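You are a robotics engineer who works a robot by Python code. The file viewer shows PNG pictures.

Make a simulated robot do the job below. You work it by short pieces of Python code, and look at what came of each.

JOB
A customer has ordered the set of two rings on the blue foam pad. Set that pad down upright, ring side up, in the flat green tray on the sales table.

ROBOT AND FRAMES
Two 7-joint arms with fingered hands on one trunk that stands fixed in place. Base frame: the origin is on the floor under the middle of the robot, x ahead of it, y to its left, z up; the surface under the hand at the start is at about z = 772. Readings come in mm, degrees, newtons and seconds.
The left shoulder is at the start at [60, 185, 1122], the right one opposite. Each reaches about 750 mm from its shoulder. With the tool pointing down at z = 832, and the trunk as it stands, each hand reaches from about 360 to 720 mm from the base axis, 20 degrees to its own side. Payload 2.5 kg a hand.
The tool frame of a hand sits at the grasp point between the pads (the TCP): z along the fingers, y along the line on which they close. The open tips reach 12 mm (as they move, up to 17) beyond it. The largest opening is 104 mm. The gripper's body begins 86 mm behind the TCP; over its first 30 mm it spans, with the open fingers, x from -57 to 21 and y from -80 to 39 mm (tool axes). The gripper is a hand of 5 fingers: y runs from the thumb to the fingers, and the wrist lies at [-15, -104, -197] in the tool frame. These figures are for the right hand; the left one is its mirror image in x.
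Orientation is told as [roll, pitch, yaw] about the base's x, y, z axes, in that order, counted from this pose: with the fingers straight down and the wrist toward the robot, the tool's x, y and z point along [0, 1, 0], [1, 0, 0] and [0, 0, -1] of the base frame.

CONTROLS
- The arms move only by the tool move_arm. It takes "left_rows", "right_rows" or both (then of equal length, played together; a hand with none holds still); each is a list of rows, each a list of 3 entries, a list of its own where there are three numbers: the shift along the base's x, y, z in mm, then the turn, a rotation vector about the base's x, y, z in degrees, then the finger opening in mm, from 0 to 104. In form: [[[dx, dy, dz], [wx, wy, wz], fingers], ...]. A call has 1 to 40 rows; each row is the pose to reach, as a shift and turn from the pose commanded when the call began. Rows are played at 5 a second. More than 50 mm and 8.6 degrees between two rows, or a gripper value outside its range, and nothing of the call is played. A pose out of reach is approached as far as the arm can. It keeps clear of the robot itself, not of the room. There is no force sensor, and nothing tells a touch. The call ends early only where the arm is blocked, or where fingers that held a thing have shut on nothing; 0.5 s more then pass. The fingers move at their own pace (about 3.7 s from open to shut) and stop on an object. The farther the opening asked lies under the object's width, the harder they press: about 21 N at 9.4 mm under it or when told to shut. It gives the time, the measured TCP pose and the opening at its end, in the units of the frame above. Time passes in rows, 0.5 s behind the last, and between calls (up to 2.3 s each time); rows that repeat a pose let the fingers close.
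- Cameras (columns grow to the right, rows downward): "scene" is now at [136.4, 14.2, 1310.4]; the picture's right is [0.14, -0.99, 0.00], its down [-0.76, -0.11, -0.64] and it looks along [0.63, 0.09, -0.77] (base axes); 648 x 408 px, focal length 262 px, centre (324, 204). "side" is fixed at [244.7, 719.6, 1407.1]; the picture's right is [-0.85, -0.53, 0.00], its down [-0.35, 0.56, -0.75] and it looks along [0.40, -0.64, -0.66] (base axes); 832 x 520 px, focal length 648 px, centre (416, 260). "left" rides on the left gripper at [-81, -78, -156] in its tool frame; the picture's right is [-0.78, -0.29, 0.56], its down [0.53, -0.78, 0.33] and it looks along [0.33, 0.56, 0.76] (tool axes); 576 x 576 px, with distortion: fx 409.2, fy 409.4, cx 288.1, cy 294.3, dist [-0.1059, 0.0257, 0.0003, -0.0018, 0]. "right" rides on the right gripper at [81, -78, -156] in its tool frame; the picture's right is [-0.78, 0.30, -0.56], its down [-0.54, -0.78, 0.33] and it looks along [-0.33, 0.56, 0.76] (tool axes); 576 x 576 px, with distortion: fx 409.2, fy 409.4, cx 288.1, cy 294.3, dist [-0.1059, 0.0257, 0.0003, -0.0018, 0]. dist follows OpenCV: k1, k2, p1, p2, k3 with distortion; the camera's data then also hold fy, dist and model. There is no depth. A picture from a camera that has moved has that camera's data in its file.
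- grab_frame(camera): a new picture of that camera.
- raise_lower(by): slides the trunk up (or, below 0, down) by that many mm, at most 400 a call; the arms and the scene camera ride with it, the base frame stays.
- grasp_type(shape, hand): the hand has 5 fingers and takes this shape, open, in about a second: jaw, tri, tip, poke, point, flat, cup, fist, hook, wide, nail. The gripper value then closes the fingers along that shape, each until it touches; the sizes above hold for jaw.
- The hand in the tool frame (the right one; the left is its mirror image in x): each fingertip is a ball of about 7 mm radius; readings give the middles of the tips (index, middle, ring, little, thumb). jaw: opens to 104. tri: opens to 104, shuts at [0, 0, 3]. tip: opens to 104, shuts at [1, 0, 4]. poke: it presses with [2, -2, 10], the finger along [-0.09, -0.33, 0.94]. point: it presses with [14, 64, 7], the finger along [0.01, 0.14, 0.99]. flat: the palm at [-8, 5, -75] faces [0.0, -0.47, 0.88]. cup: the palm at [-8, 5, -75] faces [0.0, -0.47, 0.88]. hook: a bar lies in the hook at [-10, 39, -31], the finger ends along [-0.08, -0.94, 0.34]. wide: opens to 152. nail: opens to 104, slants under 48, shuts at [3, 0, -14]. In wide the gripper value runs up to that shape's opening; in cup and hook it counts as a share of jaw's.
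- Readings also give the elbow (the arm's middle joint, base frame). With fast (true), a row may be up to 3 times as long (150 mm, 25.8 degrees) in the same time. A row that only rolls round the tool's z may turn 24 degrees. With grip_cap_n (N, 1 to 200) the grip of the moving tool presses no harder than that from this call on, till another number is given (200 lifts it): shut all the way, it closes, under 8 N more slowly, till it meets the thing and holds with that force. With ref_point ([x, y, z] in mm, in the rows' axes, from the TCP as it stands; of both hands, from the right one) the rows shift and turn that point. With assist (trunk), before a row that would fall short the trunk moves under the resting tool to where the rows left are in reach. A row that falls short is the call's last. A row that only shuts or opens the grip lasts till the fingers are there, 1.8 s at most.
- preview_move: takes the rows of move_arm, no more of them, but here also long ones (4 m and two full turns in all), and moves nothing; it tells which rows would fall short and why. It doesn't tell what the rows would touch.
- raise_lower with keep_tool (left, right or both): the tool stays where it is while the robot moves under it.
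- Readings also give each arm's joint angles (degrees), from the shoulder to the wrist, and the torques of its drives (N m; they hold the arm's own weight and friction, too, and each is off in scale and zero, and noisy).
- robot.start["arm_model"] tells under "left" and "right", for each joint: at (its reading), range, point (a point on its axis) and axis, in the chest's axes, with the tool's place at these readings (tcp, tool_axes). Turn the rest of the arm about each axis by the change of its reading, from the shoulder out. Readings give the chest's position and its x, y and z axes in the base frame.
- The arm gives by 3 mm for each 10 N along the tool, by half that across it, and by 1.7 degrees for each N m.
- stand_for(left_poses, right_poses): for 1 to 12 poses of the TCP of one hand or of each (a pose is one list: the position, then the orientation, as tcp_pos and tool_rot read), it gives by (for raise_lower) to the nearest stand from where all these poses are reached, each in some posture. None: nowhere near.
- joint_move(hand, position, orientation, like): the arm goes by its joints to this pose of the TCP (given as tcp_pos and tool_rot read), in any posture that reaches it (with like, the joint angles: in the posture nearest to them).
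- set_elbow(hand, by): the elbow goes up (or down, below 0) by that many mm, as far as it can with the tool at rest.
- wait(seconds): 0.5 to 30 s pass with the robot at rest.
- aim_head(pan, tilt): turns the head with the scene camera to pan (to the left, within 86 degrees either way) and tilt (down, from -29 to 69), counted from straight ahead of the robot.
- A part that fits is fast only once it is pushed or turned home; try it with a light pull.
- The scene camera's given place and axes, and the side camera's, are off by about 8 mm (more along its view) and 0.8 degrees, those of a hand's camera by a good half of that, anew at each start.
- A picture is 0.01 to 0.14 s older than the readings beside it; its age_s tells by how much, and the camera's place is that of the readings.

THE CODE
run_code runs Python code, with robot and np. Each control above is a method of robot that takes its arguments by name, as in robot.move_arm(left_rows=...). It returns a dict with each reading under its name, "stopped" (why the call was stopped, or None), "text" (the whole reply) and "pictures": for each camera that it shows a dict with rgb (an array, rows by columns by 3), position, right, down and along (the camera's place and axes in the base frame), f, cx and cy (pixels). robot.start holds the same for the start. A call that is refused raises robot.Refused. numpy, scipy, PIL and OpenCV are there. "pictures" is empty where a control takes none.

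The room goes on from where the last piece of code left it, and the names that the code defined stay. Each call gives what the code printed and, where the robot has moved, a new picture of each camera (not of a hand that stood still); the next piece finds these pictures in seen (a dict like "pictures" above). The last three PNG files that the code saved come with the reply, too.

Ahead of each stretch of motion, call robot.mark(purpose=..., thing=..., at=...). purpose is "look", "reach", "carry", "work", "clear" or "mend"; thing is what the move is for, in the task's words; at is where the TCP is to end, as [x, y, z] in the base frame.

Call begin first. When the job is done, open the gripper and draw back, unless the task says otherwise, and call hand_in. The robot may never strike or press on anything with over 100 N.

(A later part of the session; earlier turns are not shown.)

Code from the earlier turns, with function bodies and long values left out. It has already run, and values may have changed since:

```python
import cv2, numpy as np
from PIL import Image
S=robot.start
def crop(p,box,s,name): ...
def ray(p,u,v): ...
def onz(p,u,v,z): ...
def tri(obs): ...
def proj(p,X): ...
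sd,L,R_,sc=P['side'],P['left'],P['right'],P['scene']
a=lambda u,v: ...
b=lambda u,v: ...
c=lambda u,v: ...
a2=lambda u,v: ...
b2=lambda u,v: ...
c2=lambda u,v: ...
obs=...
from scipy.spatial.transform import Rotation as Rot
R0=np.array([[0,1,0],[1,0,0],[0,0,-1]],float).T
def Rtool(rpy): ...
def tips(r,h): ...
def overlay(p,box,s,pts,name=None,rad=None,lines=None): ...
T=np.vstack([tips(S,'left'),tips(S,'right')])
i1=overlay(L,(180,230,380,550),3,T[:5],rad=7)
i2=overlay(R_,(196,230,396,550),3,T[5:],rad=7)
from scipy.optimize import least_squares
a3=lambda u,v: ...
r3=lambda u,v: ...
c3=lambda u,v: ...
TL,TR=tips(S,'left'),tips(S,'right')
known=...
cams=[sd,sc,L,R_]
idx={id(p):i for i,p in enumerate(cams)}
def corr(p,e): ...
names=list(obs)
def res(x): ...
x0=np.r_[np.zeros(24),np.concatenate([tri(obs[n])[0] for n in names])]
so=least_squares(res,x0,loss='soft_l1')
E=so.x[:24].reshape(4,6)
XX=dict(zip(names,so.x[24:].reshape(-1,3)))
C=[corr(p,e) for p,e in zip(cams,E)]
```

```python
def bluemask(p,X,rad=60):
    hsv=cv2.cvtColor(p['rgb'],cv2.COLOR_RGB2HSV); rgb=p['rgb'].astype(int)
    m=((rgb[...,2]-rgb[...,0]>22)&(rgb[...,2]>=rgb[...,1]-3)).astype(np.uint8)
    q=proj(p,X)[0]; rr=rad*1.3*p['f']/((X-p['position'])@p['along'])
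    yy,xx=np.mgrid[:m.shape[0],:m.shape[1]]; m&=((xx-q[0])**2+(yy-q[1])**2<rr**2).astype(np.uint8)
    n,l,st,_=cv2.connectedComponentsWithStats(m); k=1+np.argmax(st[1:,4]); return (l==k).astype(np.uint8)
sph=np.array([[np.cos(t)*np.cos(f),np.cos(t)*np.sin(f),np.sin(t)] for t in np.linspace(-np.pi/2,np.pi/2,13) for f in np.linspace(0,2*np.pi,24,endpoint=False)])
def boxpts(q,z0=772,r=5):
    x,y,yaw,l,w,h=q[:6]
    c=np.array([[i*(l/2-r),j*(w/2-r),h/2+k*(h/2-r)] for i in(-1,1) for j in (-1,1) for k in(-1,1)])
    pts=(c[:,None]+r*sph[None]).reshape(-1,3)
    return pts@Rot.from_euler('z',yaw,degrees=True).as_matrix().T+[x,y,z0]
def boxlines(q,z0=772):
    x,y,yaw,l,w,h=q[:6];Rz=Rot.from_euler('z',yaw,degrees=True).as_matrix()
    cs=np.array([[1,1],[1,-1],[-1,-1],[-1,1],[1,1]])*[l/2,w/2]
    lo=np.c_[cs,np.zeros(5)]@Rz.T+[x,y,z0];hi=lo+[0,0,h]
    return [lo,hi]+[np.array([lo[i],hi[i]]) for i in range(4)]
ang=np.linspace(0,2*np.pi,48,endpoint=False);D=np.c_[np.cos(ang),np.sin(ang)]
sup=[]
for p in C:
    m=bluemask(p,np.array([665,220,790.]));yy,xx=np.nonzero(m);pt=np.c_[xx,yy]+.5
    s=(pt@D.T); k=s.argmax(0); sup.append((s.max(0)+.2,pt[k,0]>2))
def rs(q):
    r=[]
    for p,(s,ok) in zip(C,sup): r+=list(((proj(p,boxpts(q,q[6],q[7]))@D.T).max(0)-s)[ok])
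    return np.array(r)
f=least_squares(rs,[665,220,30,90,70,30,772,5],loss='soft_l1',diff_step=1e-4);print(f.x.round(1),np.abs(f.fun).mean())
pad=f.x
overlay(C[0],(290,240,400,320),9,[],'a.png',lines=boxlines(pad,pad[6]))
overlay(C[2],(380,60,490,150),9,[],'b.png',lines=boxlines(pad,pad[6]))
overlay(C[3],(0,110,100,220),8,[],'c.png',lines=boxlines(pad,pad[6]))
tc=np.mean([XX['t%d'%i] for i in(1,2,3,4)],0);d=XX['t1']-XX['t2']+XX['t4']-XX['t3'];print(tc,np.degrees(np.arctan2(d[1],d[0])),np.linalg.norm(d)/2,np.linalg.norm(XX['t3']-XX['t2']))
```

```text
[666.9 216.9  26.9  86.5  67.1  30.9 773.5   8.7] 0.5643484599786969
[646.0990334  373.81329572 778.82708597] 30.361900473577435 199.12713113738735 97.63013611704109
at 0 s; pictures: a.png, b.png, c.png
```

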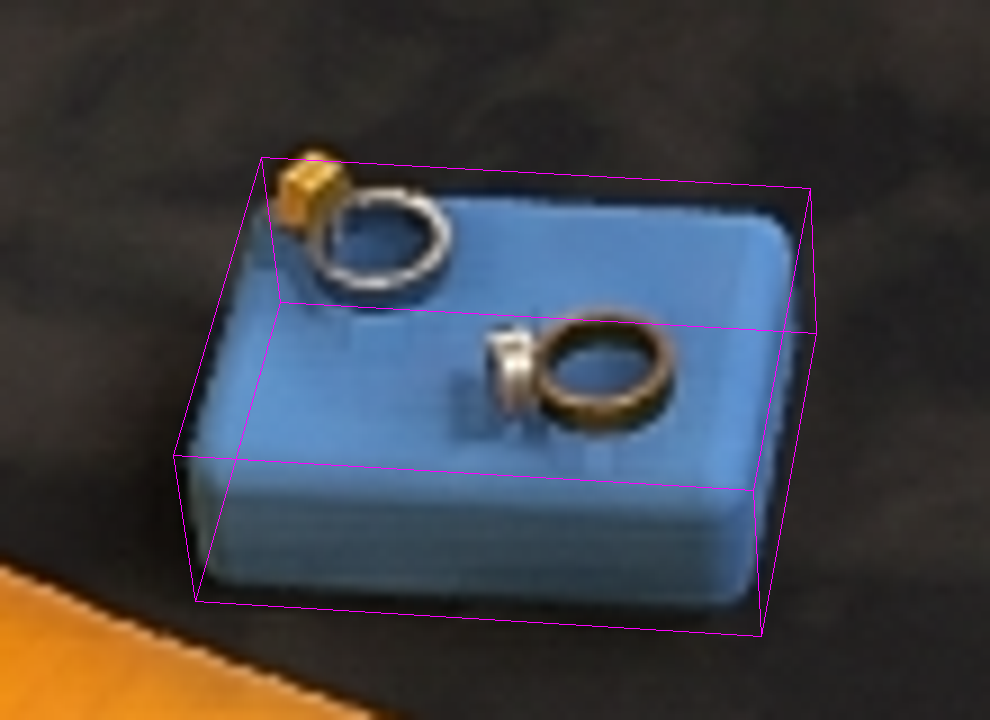

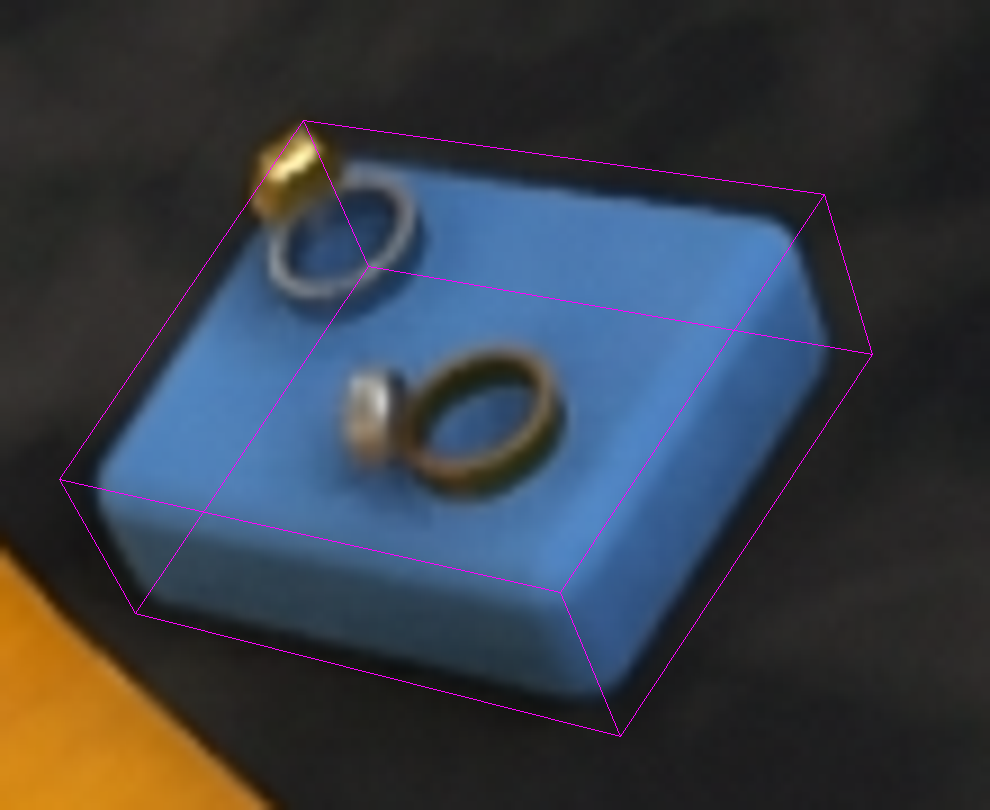

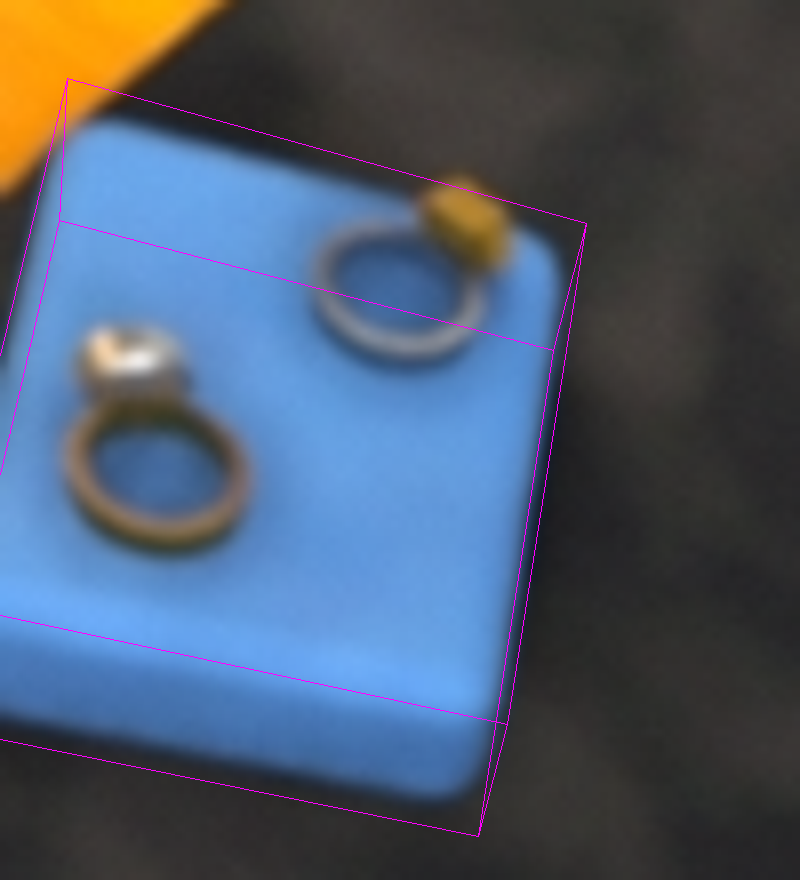

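```python
ut=np.array([np.cos(np.radians(30.4)),np.sin(np.radians(30.4)),0])
for sh in (0,15,25):
    t=tc-sh*ut
    poses=[[669,213,850,0,0,27],[669,213,790,0,0,27],[t[0]+2,t[1]-4,840,0,0,30.4],[t[0]+2,t[1]-4,792,0,0,30.4]]
    r=robot.stand_for(left_poses=[[float(x) for x in p] for p in poses]);print(sh,r['text'])
cur=np.array(S['left_tcp_pos'])
rows=[[(np.array(p[:3])-cur).tolist(),[0,0,p[5]],104] for p in poses]
print(robot.preview_move(left_rows=rows)['text'])
am=S['arm_model']['left']
def fk(q):
    pts=np.array(am['point'],float);ax=np.array(am['axis'],float);tcp=np.array(am['tcp'],float);Rt=np.array(am['tool_axes'],float).T
    for i in range(7):
        Rm=Rot.from_rotvec(ax[i]/np.linalg.norm(ax[i])*np.radians(q[i]-am['at'][i])).as_matrix();o=pts[i].copy()
        pts[i+1:]=(pts[i+1:]-o)@Rm.T+o;ax[i+1:]=ax[i+1:]@Rm.T;tcp=Rm@(tcp-o)+o;Rt=Rm@Rt
    return tcp,Rt,pts
for e in (2,10,20,30,40,50,60):
    q=list(am['at']);q[3]=e;t_,_,pp=fk(q);print(e,np.linalg.norm(pp[5]-pp[1]))
```

```text
0 by: None
15 by: None
25 by: None
every row is in reach
left fingertips at the last pose, as now bent (base frame): [[678.0, 380.0, 790.0], [670.0, 396.0, 789.0], [663.0, 411.0, 793.0], [652.0, 422.0, 812.0], [574.0, 326.0, 791.0]]
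2 525.6304108083509
10 526.5024908729857
20 523.9890821221993
30 517.4910975792293
40 507.0581172821277
50 492.76975943688353
60 474.73509498625646
at 0 s; pictures: scene, side
```

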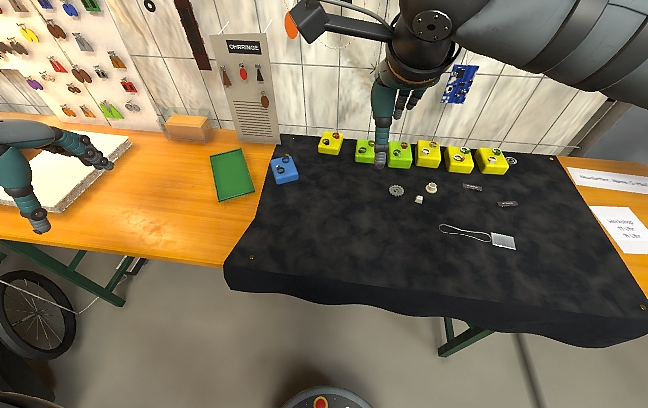

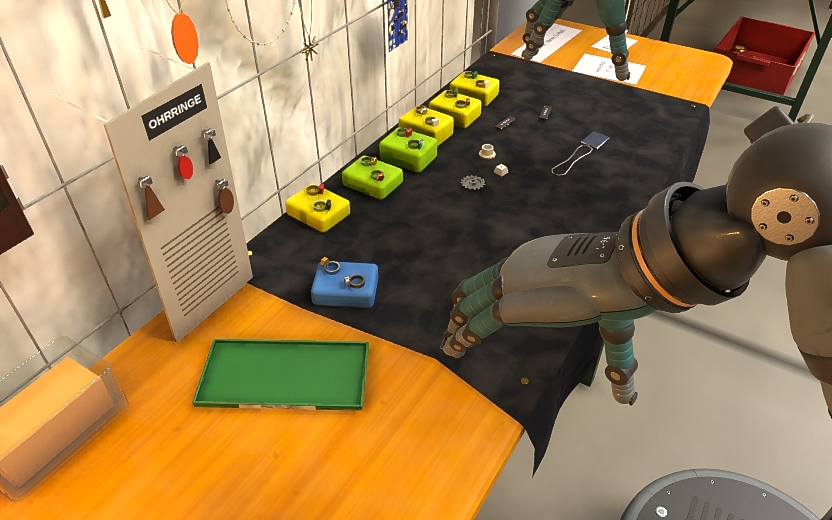

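```python
for p in poses+[[660,213,790,0,0,27],[650,213,790,0,0,27],[640,213,790,0,0,27],[669,213,790,0,-3,27],[669,213,790,0,-6,27],[669,213,790,0,-10,27],[648,370,792,0,0,30.4]]:
    print(np.round(p,1),robot.stand_for(left_poses=[[float(x) for x in p]])['text'])
rng=np.array(am['range'])
def ik(pos,rpy,dz,q0):
    ch=np.array(S['chest position'])+[0,0,dz];A=np.array(S['chest axes']).T
    def r(q):
        t,Rt,_=fk(q);return np.r_[A@t+ch-pos,Rot.from_matrix(A@Rt@Rtool(rpy).T).as_rotvec(degrees=True)*5,(q-q0)*0.01]
    s=least_squares(r,q0,bounds=(rng[:,0],rng[:,1]));return s.x,np.abs(s.fun[:6]).max(),A@fk(s.x)[2][3]+ch
for dz in (0,-60,-110):
    q=np.array(am['at']);print('dz',dz)
    for s in np.linspace(0,1,8)[1:]:
        q,e,el=ik((cur+[0,0,dz])*(1-s)+s*np.array(poses[0][:3]),[0,0,27*s],dz,q)
    for p in poses:
        q,e,el=ik(np.array(p[:3]),p[3:],dz,q);print(q.round(0),round(e,1),el.round(0))
```

```text
[669 213 850   0   0  27] by: None
[669 213 790   0   0  27] by: None
[626.5 357.2 840.    0.    0.   30.4] by: -100.0
[626.5 357.2 792.    0.    0.   30.4] by: -100.0
[660 213 790   0   0  27] by: None
[650 213 790   0   0  27] by: -100.0
[640 213 790   0   0  27] by: -100.0
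[669 213 790   0  -3  27] by: None
[669 213 790   0  -6  27] by: -100.0
[669 213 790   0 -10  27] by: -100.0
[648.  370.  792.    0.    0.   30.4] by: None
dz 0
[-66. 147.  38.  80.  73. -38.  88.] 66.9 [ 279.  321. 1203.]
[-66. 147.  31.  84.  66. -32.  99.] 84.2 [ 278.  323. 1201.]
[-66. 147.  19.  69.  90. -26.  75.] 31.5 [ 277.  326. 1199.]
[-66. 147.  14.  75.  77. -21.  91.] 49.6 [ 276.  327. 1198.]
dz -60
[-66. 147.  46.  75.  78. -46.  78.] 52.5 [ 279.  320. 1145.]
[-66. 147.  38.  80.  73. -38.  88.] 66.9 [ 279.  321. 1143.]
[-66. 147.  28.  60. 100. -36.  59.] 11.6 [ 278.  324. 1141.]
[-66. 147.  21.  67.  93. -28.  71.] 27.1 [ 277.  326. 1139.]
dz -110
[-66. 147.  54.  71.  80. -53.  71.] 44.2 [ 279.  318. 1098.]
[-66. 147.  45.  76.  77. -44.  80.] 54.6 [ 279.  320. 1095.]
[-66. 147.  37.  53. 103. -46.  49.] 0.6 [ 279.  322. 1093.]
[-66. 147.  28.  60. 101. -36.  59.] 11.0 [ 278.  324. 1091.]
at 0 s; pictures: scene, side
```

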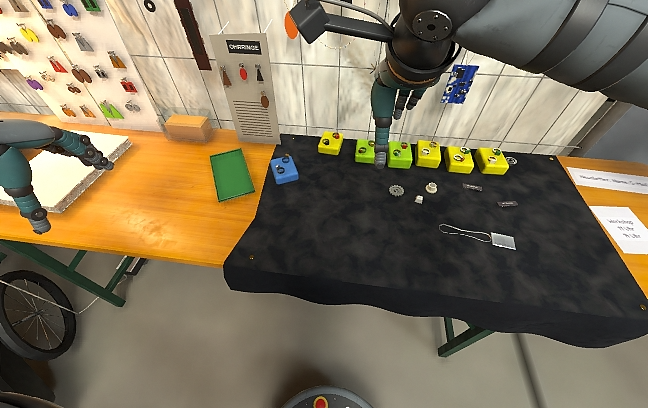

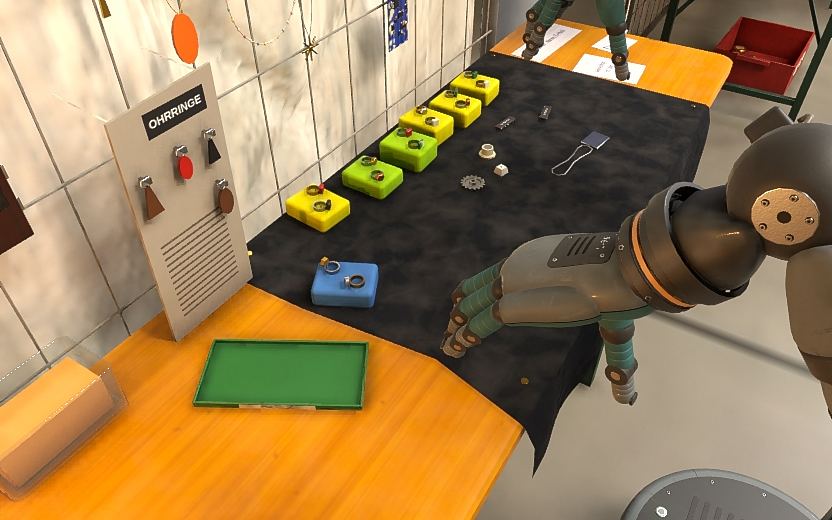

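```python
for dz in (0,-60,-110):
    q=np.array([60,30,60,50,90,-60,60.]);print('dz',dz)
    for p in poses:
        q,e,el=ik(np.array(p[:3]),p[3:],dz,q);print(q.round(0),round(e,1),el.round(0))
def smooth(n): 
    t=np.arange(1,n+1)/n; return t*t*(3-2*t)
def bez(ctrl,s):
    c=np.array(ctrl,float)
    while len(c)>1: c=c[:-1]*(1-s)+c[1:]*s
    return c[0]
# as if the trunk were 110 lower: targets 110 higher
g=np.array([669,213,855+110.])-cur
rows=[[bez([[0,0,0],g*[.5,.5,0],g*[1,1,0],g],s).tolist(),[0,0,27*float(min(1,s*1.15))],104] for s in smooth(16)]
rows+=[[(g-[0,0,k]).tolist(),[0,0,27],104] for k in (20,40,65)]
print(robot.preview_move(left_rows=rows)['text'])
```

```text
dz 0
[ 68.   6. -26.  32.   4. -66.  38.] 0.0 [ 315.  205. 1037.]
[ 71.   1. -27.   9.   3. -48.  41.] 1.0 [ 321.  182. 1053.]
[ 80.  16. -19.   2.  10. -49.  20.] 20.2 [ 320.  252. 1093.]
[ 74.  16. -19.   2.  10. -43.  22.] 13.4 [ 316.  250. 1067.]
dz -60
[ 72.   8. -27.  37.   7. -75.  37.] 0.0 [320. 212. 998.]
[ 68.   7. -28.  32.   6. -66.  39.] 0.0 [315. 207. 978.]
[ 62.  26. -20.  52.  15. -77.  27.] 0.0 [284. 298. 965.]
[ 58.  26. -20.  49.  14. -70.  29.] 0.0 [278. 295. 947.]
dz -110
[ 78.   8. -27.  36.   9. -80.  35.] 0.0 [326. 211. 975.]
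[ 71.   8. -28.  37.   8. -74.  37.] 0.0 [319. 212. 944.]
[ 68.  27. -21.  52.  16. -83.  26.] 0.0 [293. 300. 940.]
[ 62.  27. -20.  52.  15. -77.  27.] 0.0 [284. 299. 916.]
left hand would fall short: row 10, 11, 12, 13, 14, 15, 16, 17, 18, 19 (row 10: joint 1, 2 at its end (1 is at the shoulder); short by 4.0 mm and 0.0 degrees; another posture of the arm reaches the last pose; with assist the robot looks for a place from which the rows are in reach)
left fingertips at the last pose, as now bent (base frame): [[722.0, 233.0, 898.0], [715.0, 249.0, 897.0], [708.0, 264.0, 901.0], [699.0, 276.0, 920.0], [615.0, 185.0, 899.0]]
at 0 s; pictures: scene, side
```

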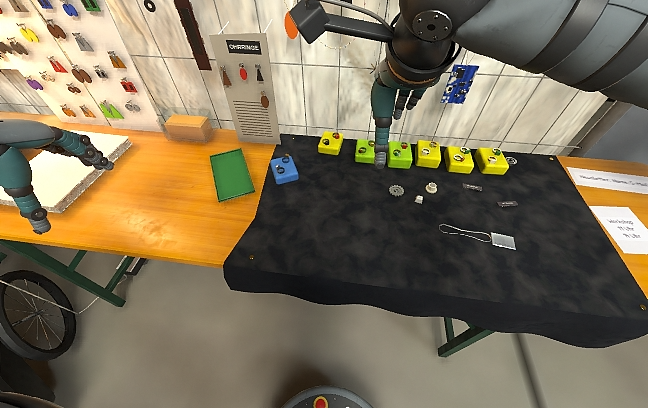

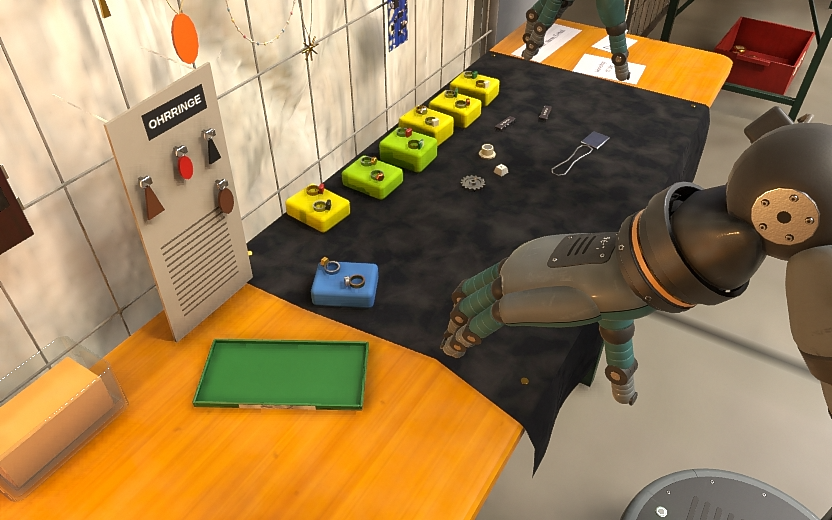

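```python
for dz in (0,60,75,90):
  for nm in ('straight','early'):
    g=np.array([669,213,855+dz])-cur
    ctrl=[[0,0,0],g] if nm=='straight' else [[0,0,0],g*[.25,.6,.8],g]
    rows=[[bez(ctrl,s).tolist(),[0,0,27*float(s)],104] for s in smooth(18)]
    rows+=[[(g-[0,0,k]).tolist(),[0,0,27],104] for k in (20,40,65,20)]
    t=tc-15*ut+[2,-4,0]
    rows+=[[(np.array([t[0],t[1],z+dz])-cur).tolist(),[0,0,30.4],104] for z in (835,792)]
    print(dz,nm,robot.preview_move(left_rows=rows)['text'].split('\n')[0])
```

```text
0 straight every row is in reach
0 early every row is in reach
60 straight every row is in reach
60 early every row is in reach
75 straight every row is in reach
75 early every row is in reach
90 straight every row is in reach
90 early every row is in reach
at 0 s; pictures: scene, side
```

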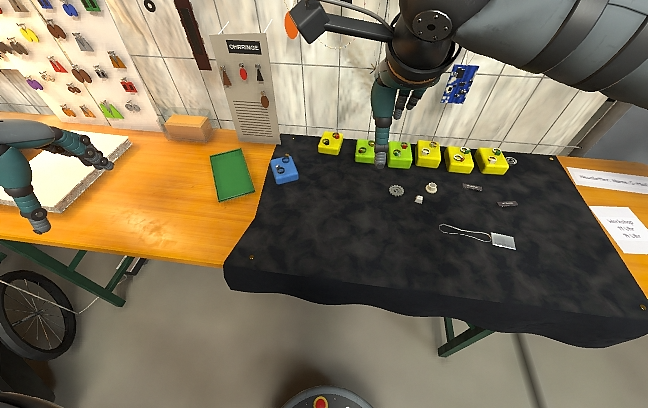

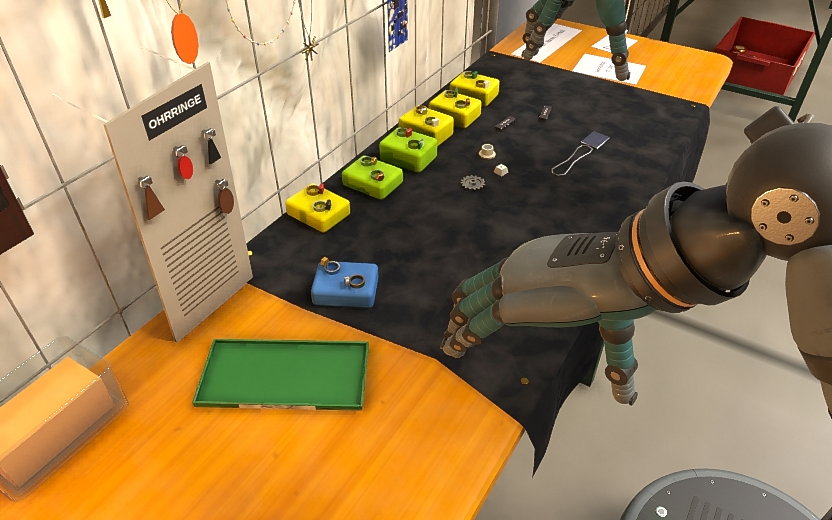

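```python
s1=tri([(C[0],209,63),(C[1],266,33)]);s2=tri([(C[0],104,124),(C[1],210,35)]);s3=tri([(C[0],176,342),(C[1],239,141)]);print(s1,s2,s3)
assert min(s1[0][0],s2[0][0],s3[0][0])>775
hover=np.array([669,213,850.])
robot.mark(purpose='reach',thing='blue foam pad',at=hover.tolist())
r=robot.raise_lower(by=-75);print(r['left_tcp_pos'],r['stopped'])
g=hover-np.array(r['left_tcp_pos'])
rows=[[(g*s).tolist(),[0,0,27*float(s)],104] for s in smooth(16)]
pv=robot.preview_move(left_rows=rows)['text'];print(pv)
if pv.startswith('every row'):
    r=robot.move_arm(left_rows=rows);print(r['text'])
```

```text
(array([ 801.5,  255.5, 1093.3]), [0.6, 0.6]) (array([ 803.3,  397.9, 1084.1]), [0.5, 0.5]) (array([801.1, 407.4, 771.3]), [0.2, 0.2])
[324.2, 404.8, 965.3] None
every row is in reach
left fingertips at the last pose, as now bent (base frame): [[723.0, 233.0, 846.0], [716.0, 249.0, 845.0], [709.0, 265.0, 849.0], [700.0, 277.0, 868.0], [616.0, 186.0, 847.0]]
clock: 7.0
left_tcp_pos: [670.6, 213.0, 847.7]
left_tool_rot: [0.4, 0.0, 26.7]
left_grip_width: 103.7
left_shape: jaw
left_fingertips: [[-6.4, 58.7, 2.7], [11.0, 58.4, 4.0], [28.0, 59.3, 0.0], [42.5, 57.3, -19.1], [-0.6, -59.2, 2.4]]
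left_joint angles: [75.8, 13.2, -44.0, 40.9, 22.3, -77.0, 42.5]
left_joint torques: [14.36, 0.93, 2.68, 2.01, -0.51, 0.38, 0.06]
left_elbow: [317.8, 232.7, 998.1]
right_tcp_pos: [471.4, -15.6, 993.1]
right_tool_rot: [0.0, 0.2, -0.1]
right_grip_width: 103.4
right_shape: jaw
right_fingertips: [[6.0, 58.3, 3.0], [-10.7, 59.2, 3.5], [-28.0, 59.3, 0.6], [-43.0, 57.0, -19.2], [0.0, -59.4, 1.1]]
right_joint angles: [110.6, 23.2, -84.0, 99.9, -105.0, 92.0, -104.3]
right_joint torques: [7.43, -0.05, 6.87, -1.98, -0.85, -0.14, -0.02]
right_elbow: [299.0, -274.1, 1140.8]
left joints allow a turn about the tool's z of: [50.0, -10.0]
trunk travel left (down, up): [-602.0, 248.0]
chest position: [6.2, 0.8, 1048.3]
chest axes: [[1.0, 0.0, -0.0049], [0.0, 1.0, -0.0004], [0.0049, 0.0004, 1.0]]
head pan, tilt: [8.2, 50.3]
at 7 s; pictures: scene, right, left, side
```

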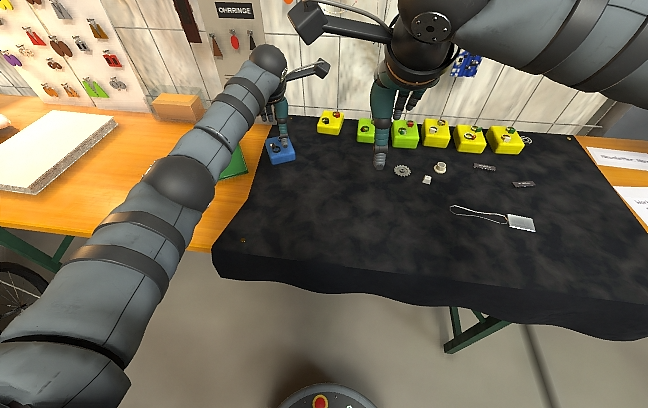

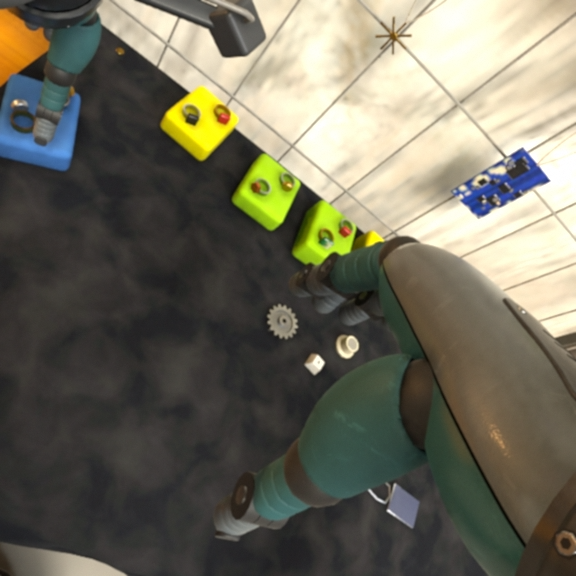

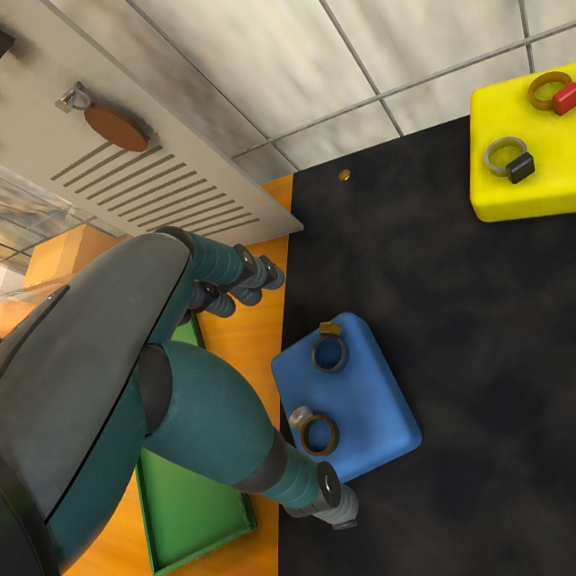

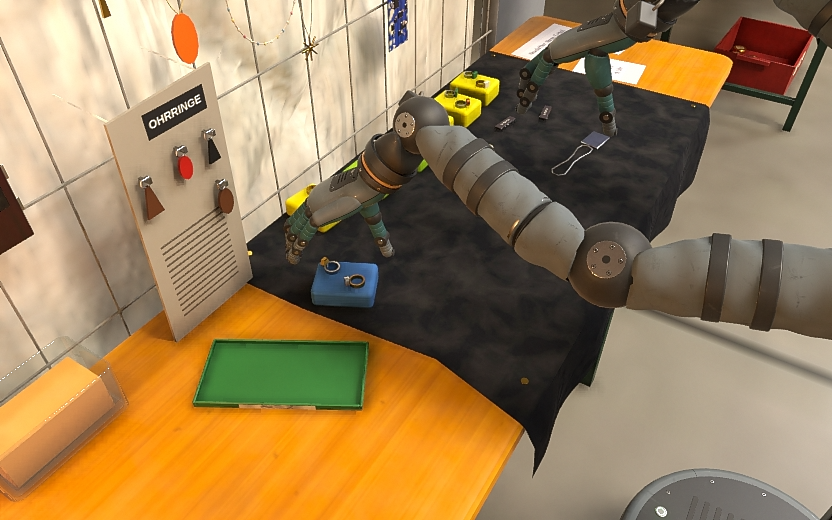

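```python
def cc(seen): return {k:corr(seen[k],E[i]) for i,k in enumerate(['side','scene','left','right']) if k in seen}
H=cc(seen); r1=r
i1=overlay(H['left'],(240,290,450,510),4,[XX[k] for k in('gold','ring1','ring2','stone')],'a.png',lines=boxlines(pad,pad[6]))
overlay(H['side'],(265,200,415,320),7,tips(r,'left'),'b.png',rad=7,lines=boxlines(pad,pad[6]))
overlay(H['right'],(0,60,110,180),7,tips(r,'left'),'c.png',rad=7,lines=boxlines(pad,pad[6]))
views=C+[H['left']]
p=H['left'];m=bluemask(p,np.array([665,220,790.]))
rgb=p['rgb'].astype(int);m&=(rgb[...,2]-rgb[...,1]>18).astype(np.uint8)
n,l,st,_=cv2.connectedComponentsWithStats(m);m=(l==1+np.argmax(st[1:,4]))
yy,xx=np.nonzero(m);pt=np.c_[xx,yy]+.5;s=pt@D.T;k=s.argmax(0)
ok=~((ang>np.radians(66))&(ang<np.radians(165)))
sup2=sup+[(s.max(0)+.2,ok)]
def rs2(q):
    r=[]
    for p,(s,ok) in zip(views,sup2): r+=list(((proj(p,boxpts(q,q[6],q[7]))@D.T).max(0)-s)[ok])
    return np.array(r)
f=least_squares(rs2,pad,loss='soft_l1',diff_step=1e-4);print(f.x.round(1),np.abs(f.fun).mean(),f.fun[-ok.sum():].round(1))
pad2=f.x
```

```text
[666.3 216.9  27.2  85.1  65.8  29.9 774.1   7.9] 0.6623074567665386 [ 0.7  0.2  0.1  0.   0.3  0.4  0.9  0.4  0.2  0.9  0.9  1.   0.8  0.7
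  0.9  1.2  1.4  2.   1.4  0.4  0.3 -0.  -0.1  0.2  0.1  0.3  0.1  0.2
  0.4  1.3  1.   1.   1.   0.8  0.6]
at 7 s; pictures: a.png, b.png, c.png
```

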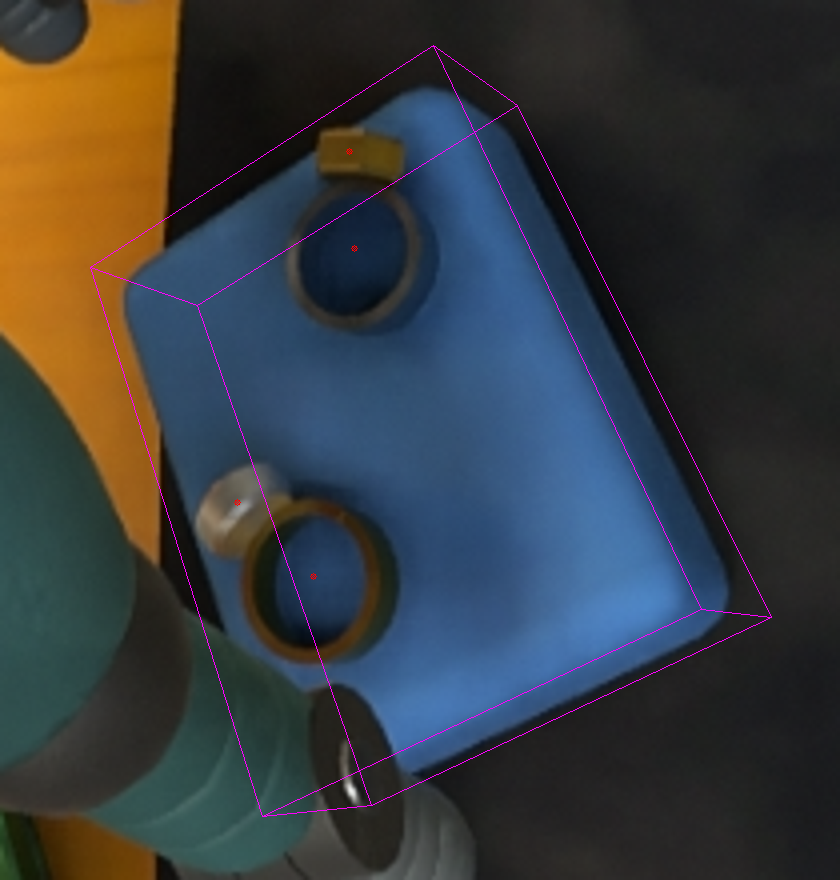

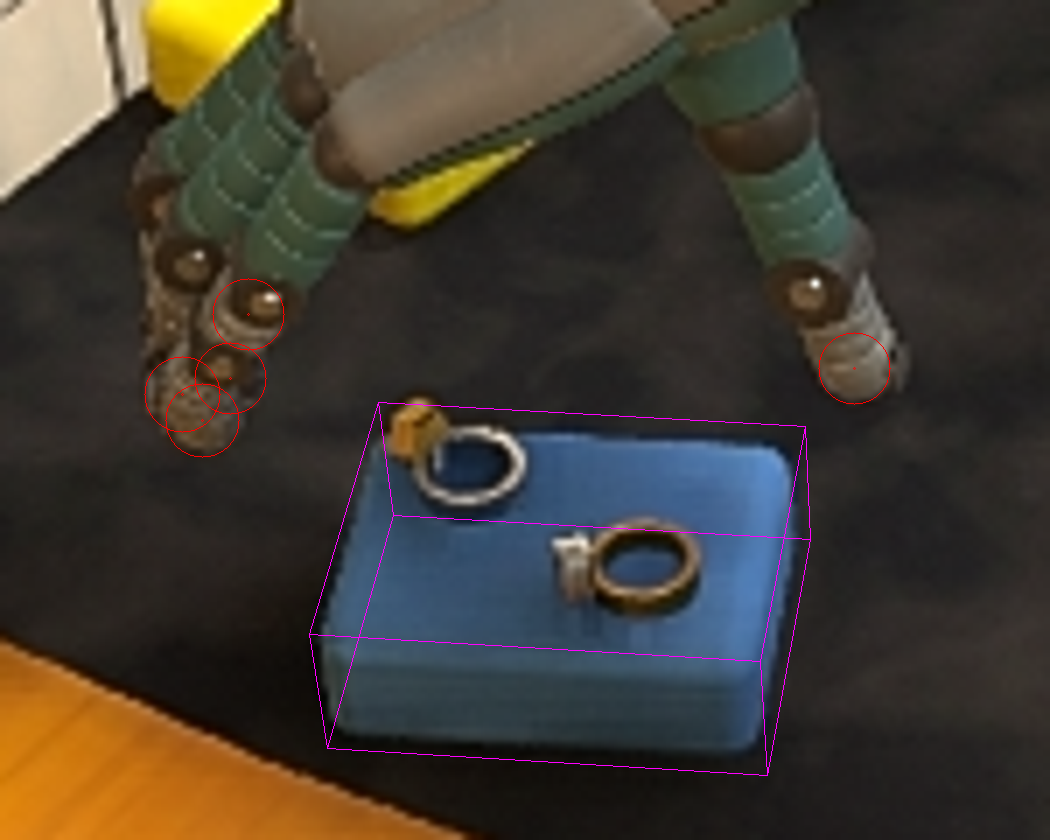

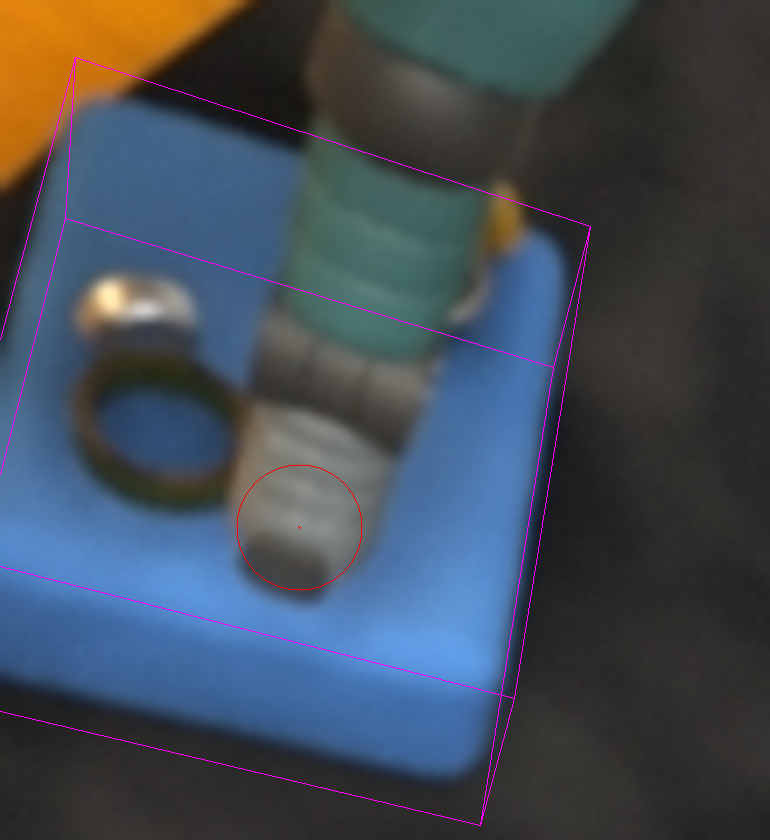

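```python
def delta(r,pos,rpy):
    return np.array(pos)-np.array(r['left_tcp_pos']),Rot.from_matrix(Rtool(rpy)@Rtool(r['left_tool_rot']).T).as_rotvec(degrees=True)
G=[668.3,212.4,793.0];Grpy=[0,-3,27.2]
d,w=delta(r,G,Grpy)
rows=[[(d*[min(1,2*s),min(1,2*s),s]).tolist(),(w*min(1,1.5*s)).tolist(),104] for s in smooth(6)]
robot.mark(purpose='reach',thing='blue foam pad',at=G)
r=robot.move_arm(left_rows=rows);print(r['left_tcp_pos'],r['left_tool_rot'],r['stopped'])
if r['stopped'] is None and np.linalg.norm(np.array(r['left_tcp_pos'])-G)<3.5:
    r=robot.move_arm(left_rows=[[[0,0,0],[0,0,0],0]],grip_cap_n=6)
print(r['text'])
```

```text
[664.8, 211.5, 794.1] [-0.1, -3.2, 27.3] None
clock: 8.5
left_tcp_pos: [664.8, 211.5, 794.1]
left_tool_rot: [-0.1, -3.2, 27.3]
left_grip_width: 103.8
left_shape: jaw
left_fingertips: [[-6.1, 58.7, 3.2], [11.0, 58.4, 4.0], [28.0, 59.3, 0.0], [42.5, 57.3, -19.1], [-0.6, -59.2, 2.4]]
left_joint angles: [66.6, 15.7, -45.1, 48.7, 17.9, -72.4, 49.3]
left_joint torques: [14.0, 0.73, 2.64, 2.09, -0.62, 0.44, 0.07]
left_elbow: [309.7, 243.7, 957.4]
right_tcp_pos: [471.4, -15.5, 993.1]
right_tool_rot: [0.0, 0.2, -0.1]
right_grip_width: 103.4
right_shape: jaw
right_fingertips: [[6.0, 58.3, 3.0], [-10.7, 59.2, 3.5], [-28.0, 59.3, 0.6], [-43.0, 57.0, -19.2], [0.0, -59.4, 1.1]]
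right_joint angles: [110.6, 23.2, -84.0, 99.9, -105.0, 92.0, -104.3]
right_joint torques: [7.29, -0.01, 6.97, -2.07, -0.83, -0.12, -0.05]
right_elbow: [299.0, -274.1, 1140.8]
left joints allow a turn about the tool's z of: [60.0, -20.0]
trunk travel left (down, up): [-602.0, 248.0]
chest position: [6.2, 0.8, 1048.3]
chest axes: [[1.0, 0.0, -0.0048], [0.0, 1.0, -0.0004], [0.0048, 0.0004, 1.0]]
head pan, tilt: [8.2, 50.3]
at 9 s; pictures: scene, left, side
```

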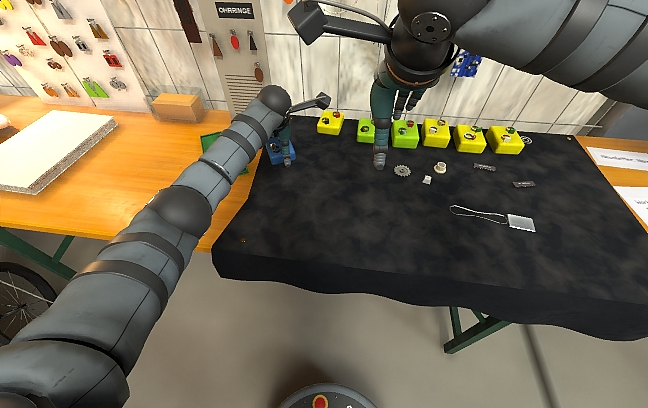

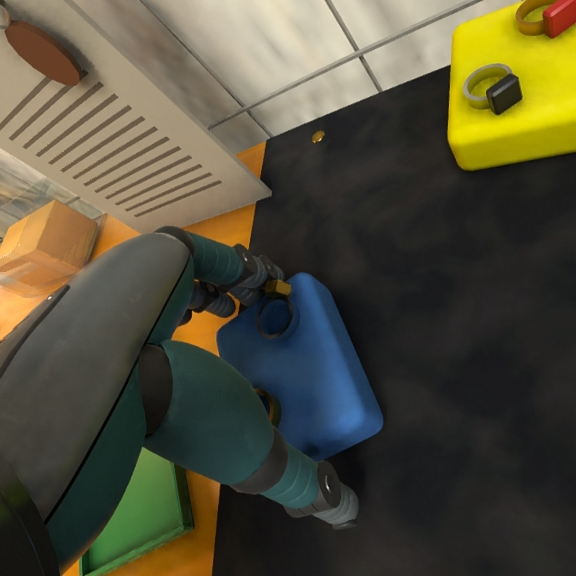

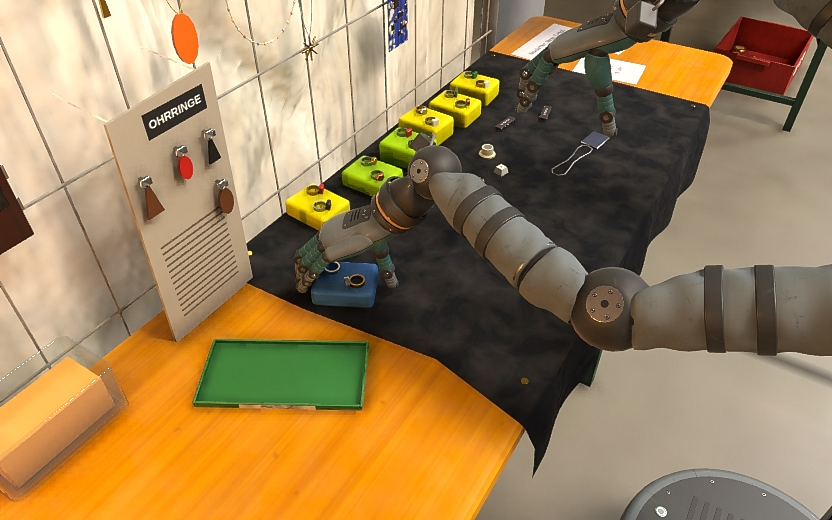

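```python
d=np.array([2.7,0.8,-0.8])
r=robot.move_arm(left_rows=[[(d*.6).tolist(),[0,0,0],99],[d.tolist(),[0,0,0],94],[d.tolist(),[0,0,0],0]],grip_cap_n=6)
print(r['text'])
H=cc({k:robot.grab_frame(camera=k)['pictures'][k] for k in('left','side')})
overlay(H['left'],(180,240,420,540),3,[XX[k] for k in('gold','ring1','ring2','stone')],'a.png',lines=boxlines(pad2,pad2[6]))
overlay(H['side'],(275,220,415,320),7,[XX[k] for k in('gold','ring1','ring2','stone')],'b.png',lines=boxlines(pad2,pad2[6]));
```

```text
clock: 10.5
left_tcp_pos: [669.4, 211.0, 793.5]
left_tool_rot: [-0.1, -3.2, 27.3]
left_grip_width: 78.7
left_shape: jaw
left_fingertips: [[-5.9, 44.2, 4.4], [11.1, 46.3, 4.8], [27.8, 45.7, 0.8], [41.9, 42.3, -12.0], [0.0, -45.7, 2.6]]
left_joint angles: [67.3, 15.0, -45.1, 46.5, 17.9, -71.2, 48.7]
left_joint torques: [14.68, 1.03, 2.56, 2.29, -0.61, 0.42, 0.03]
left_elbow: [308.8, 239.4, 960.8]
right_tcp_pos: [471.4, -15.5, 993.1]
right_tool_rot: [0.0, 0.2, -0.1]
right_grip_width: 103.4
right_shape: jaw
right_fingertips: [[6.0, 58.3, 3.0], [-10.7, 59.2, 3.5], [-28.0, 59.3, 0.6], [-43.0, 57.0, -19.2], [0.0, -59.4, 1.1]]
right_joint angles: [110.6, 23.2, -84.0, 99.9, -105.0, 92.0, -104.3]
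right_joint torques: [7.37, -0.14, 6.92, -1.88, -0.86, -0.14, -0.05]
right_elbow: [299.0, -274.1, 1140.8]
left joints allow a turn about the tool's z of: [50.0, -20.0]
trunk travel left (down, up): [-602.0, 248.0]
chest position: [6.2, 0.8, 1048.3]
chest axes: [[1.0, 0.0, -0.0049], [0.0, 1.0, -0.0004], [0.0049, 0.0004, 1.0]]
head pan, tilt: [8.2, 50.3]
at 11 s; pictures: scene, left, side, a.png, b.png
```

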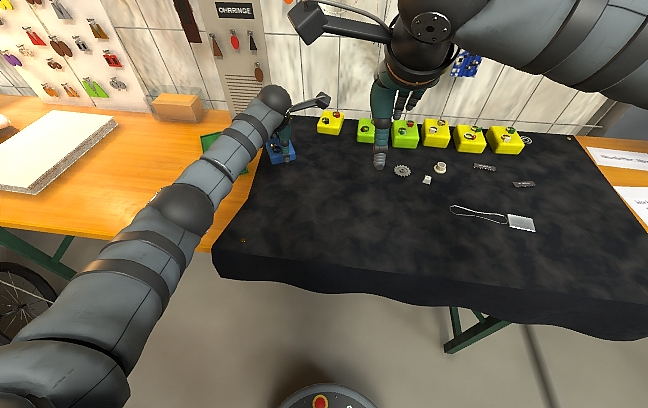

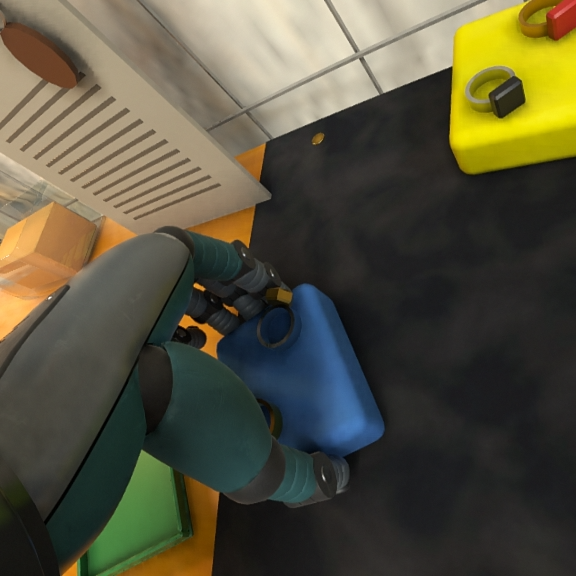

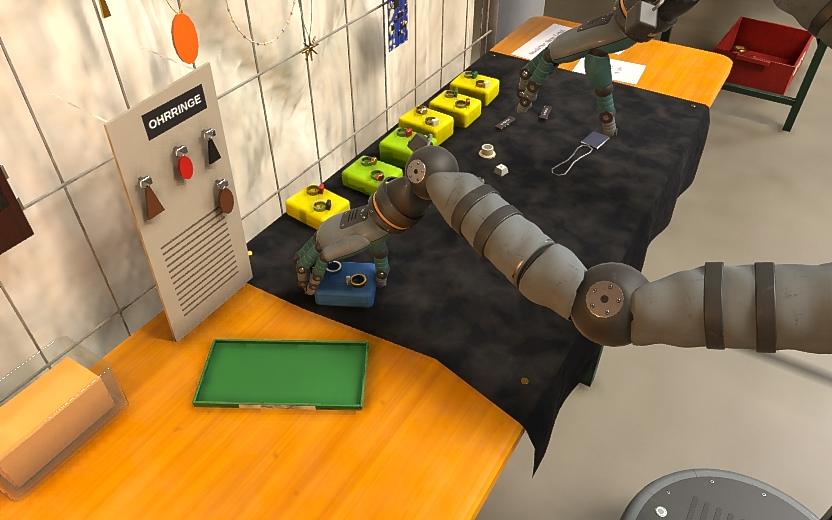

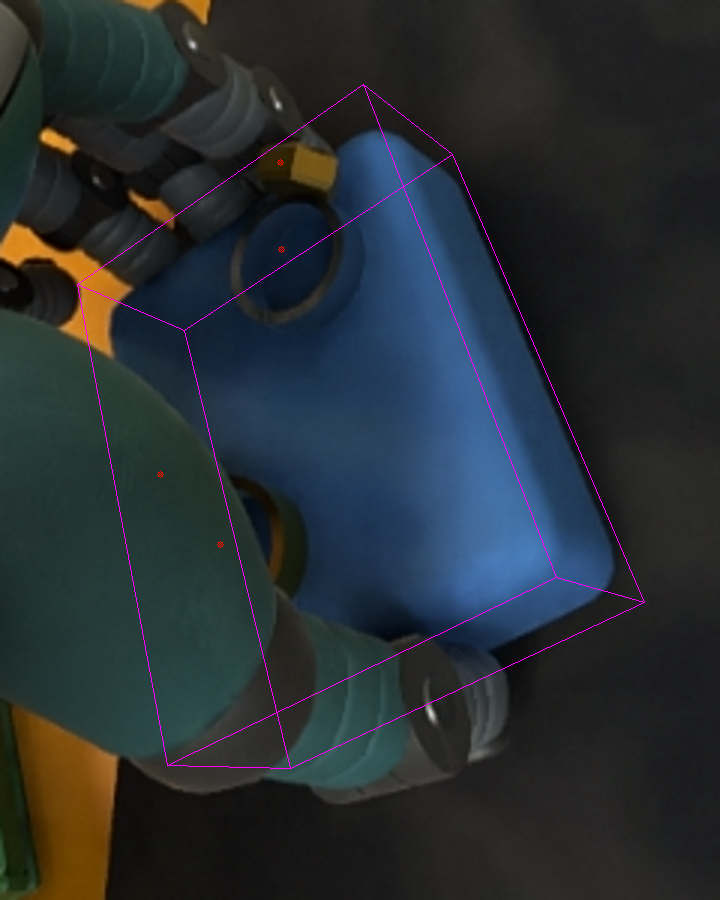

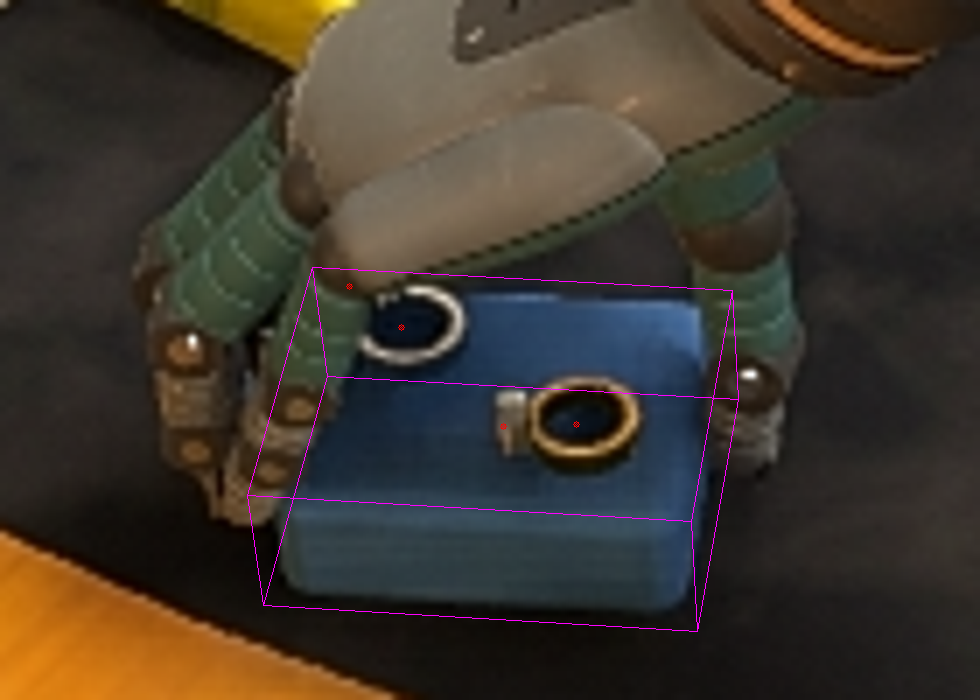

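```python
rg=r; Hg=H
Tt=np.array([641.2,363.4,807.]);d=Tt-np.array(r['left_tcp_pos'])
ctrl=[[0,0,0],[0,0,40],[0,0,52],[d[0],d[1],52],[d[0],d[1],40],d]
ss=smooth(14)
rows=[[bez(ctrl,s).tolist(),[0,0,3.1*float(bez(ctrl,s)[1]/d[1])],0] for s in ss]
pv=robot.preview_move(left_rows=rows)['text'];print(pv)
assert pv.startswith('every row')
robot.mark(purpose='carry',thing='blue foam pad',at=[641.2,363.4,794.])
r=robot.move_arm(left_rows=rows);print(r['text'])
H=cc({k:robot.grab_frame(camera=k)['pictures'][k] for k in('left','side')})
def ride(X,ra,rb): return (np.array(X)-ra['left_tcp_pos'])@Rtool(ra['left_tool_rot'])@Rtool(rb['left_tool_rot']).T+rb['left_tcp_pos']
tray=[np.array([XX['t%d'%i] for i in(1,2,3,4,1)])]
ln=[ride(l,rg,r) for l in boxlines(pad2,pad2[6])]+tray
pts=ride([XX[k] for k in('gold','ring1','ring2','stone')],rg,r)
overlay(H['left'],(160,200,500,576),3,pts,'a.png',lines=ln)
overlay(H['side'],(180,290,385,425),5,pts,'b.png',lines=ln);
```

```text
every row is in reach
left fingertips at the last pose, as now bent (base frame): [[683.0, 383.0, 806.0], [675.0, 398.0, 806.0], [666.0, 412.0, 809.0], [655.0, 422.0, 821.0], [602.0, 341.0, 802.0]]
clock: 14.3
left_tcp_pos: [640.5, 365.5, 807.9]
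left_tool_rot: [-0.3, -2.8, 30.5]
left_grip_width: 59.6
left_shape: jaw
left_fingertips: [[-6.1, 37.3, 4.1], [11.3, 37.6, 3.6], [28.4, 39.3, 0.2], [43.4, 35.0, -12.1], [0.1, -38.6, 2.9]]
left_joint angles: [64.8, 33.4, -39.2, 51.2, 27.8, -68.6, 36.5]
left_joint torques: [13.81, 2.09, 3.12, 1.76, -0.55, 0.49, 0.03]
left_elbow: [273.8, 322.9, 961.1]
right_tcp_pos: [471.7, -15.0, 992.6]
right_tool_rot: [0.0, 0.2, -0.1]
right_grip_width: 103.4
right_shape: jaw
right_fingertips: [[6.0, 58.3, 3.0], [-10.7, 59.2, 3.5], [-28.0, 59.3, 0.6], [-43.0, 57.0, -19.2], [0.0, -59.4, 1.1]]
right_joint angles: [110.7, 23.2, -84.0, 99.8, -105.0, 92.0, -104.5]
right_joint torques: [7.33, -0.12, 6.75, -1.73, -0.83, -0.17, -0.05]
right_elbow: [299.0, -274.1, 1140.8]
left joints allow a turn about the tool's z of: [40.0, -30.0]
trunk travel left (down, up): [-602.0, 248.0]
chest position: [5.9, 1.1, 1047.9]
chest axes: [[1.0, 0.0, -0.0047], [0.0, 1.0, -0.0012], [0.0047, 0.0012, 1.0]]
head pan, tilt: [8.2, 50.3]
at 14 s; pictures: scene, left, side, a.png, b.png
```

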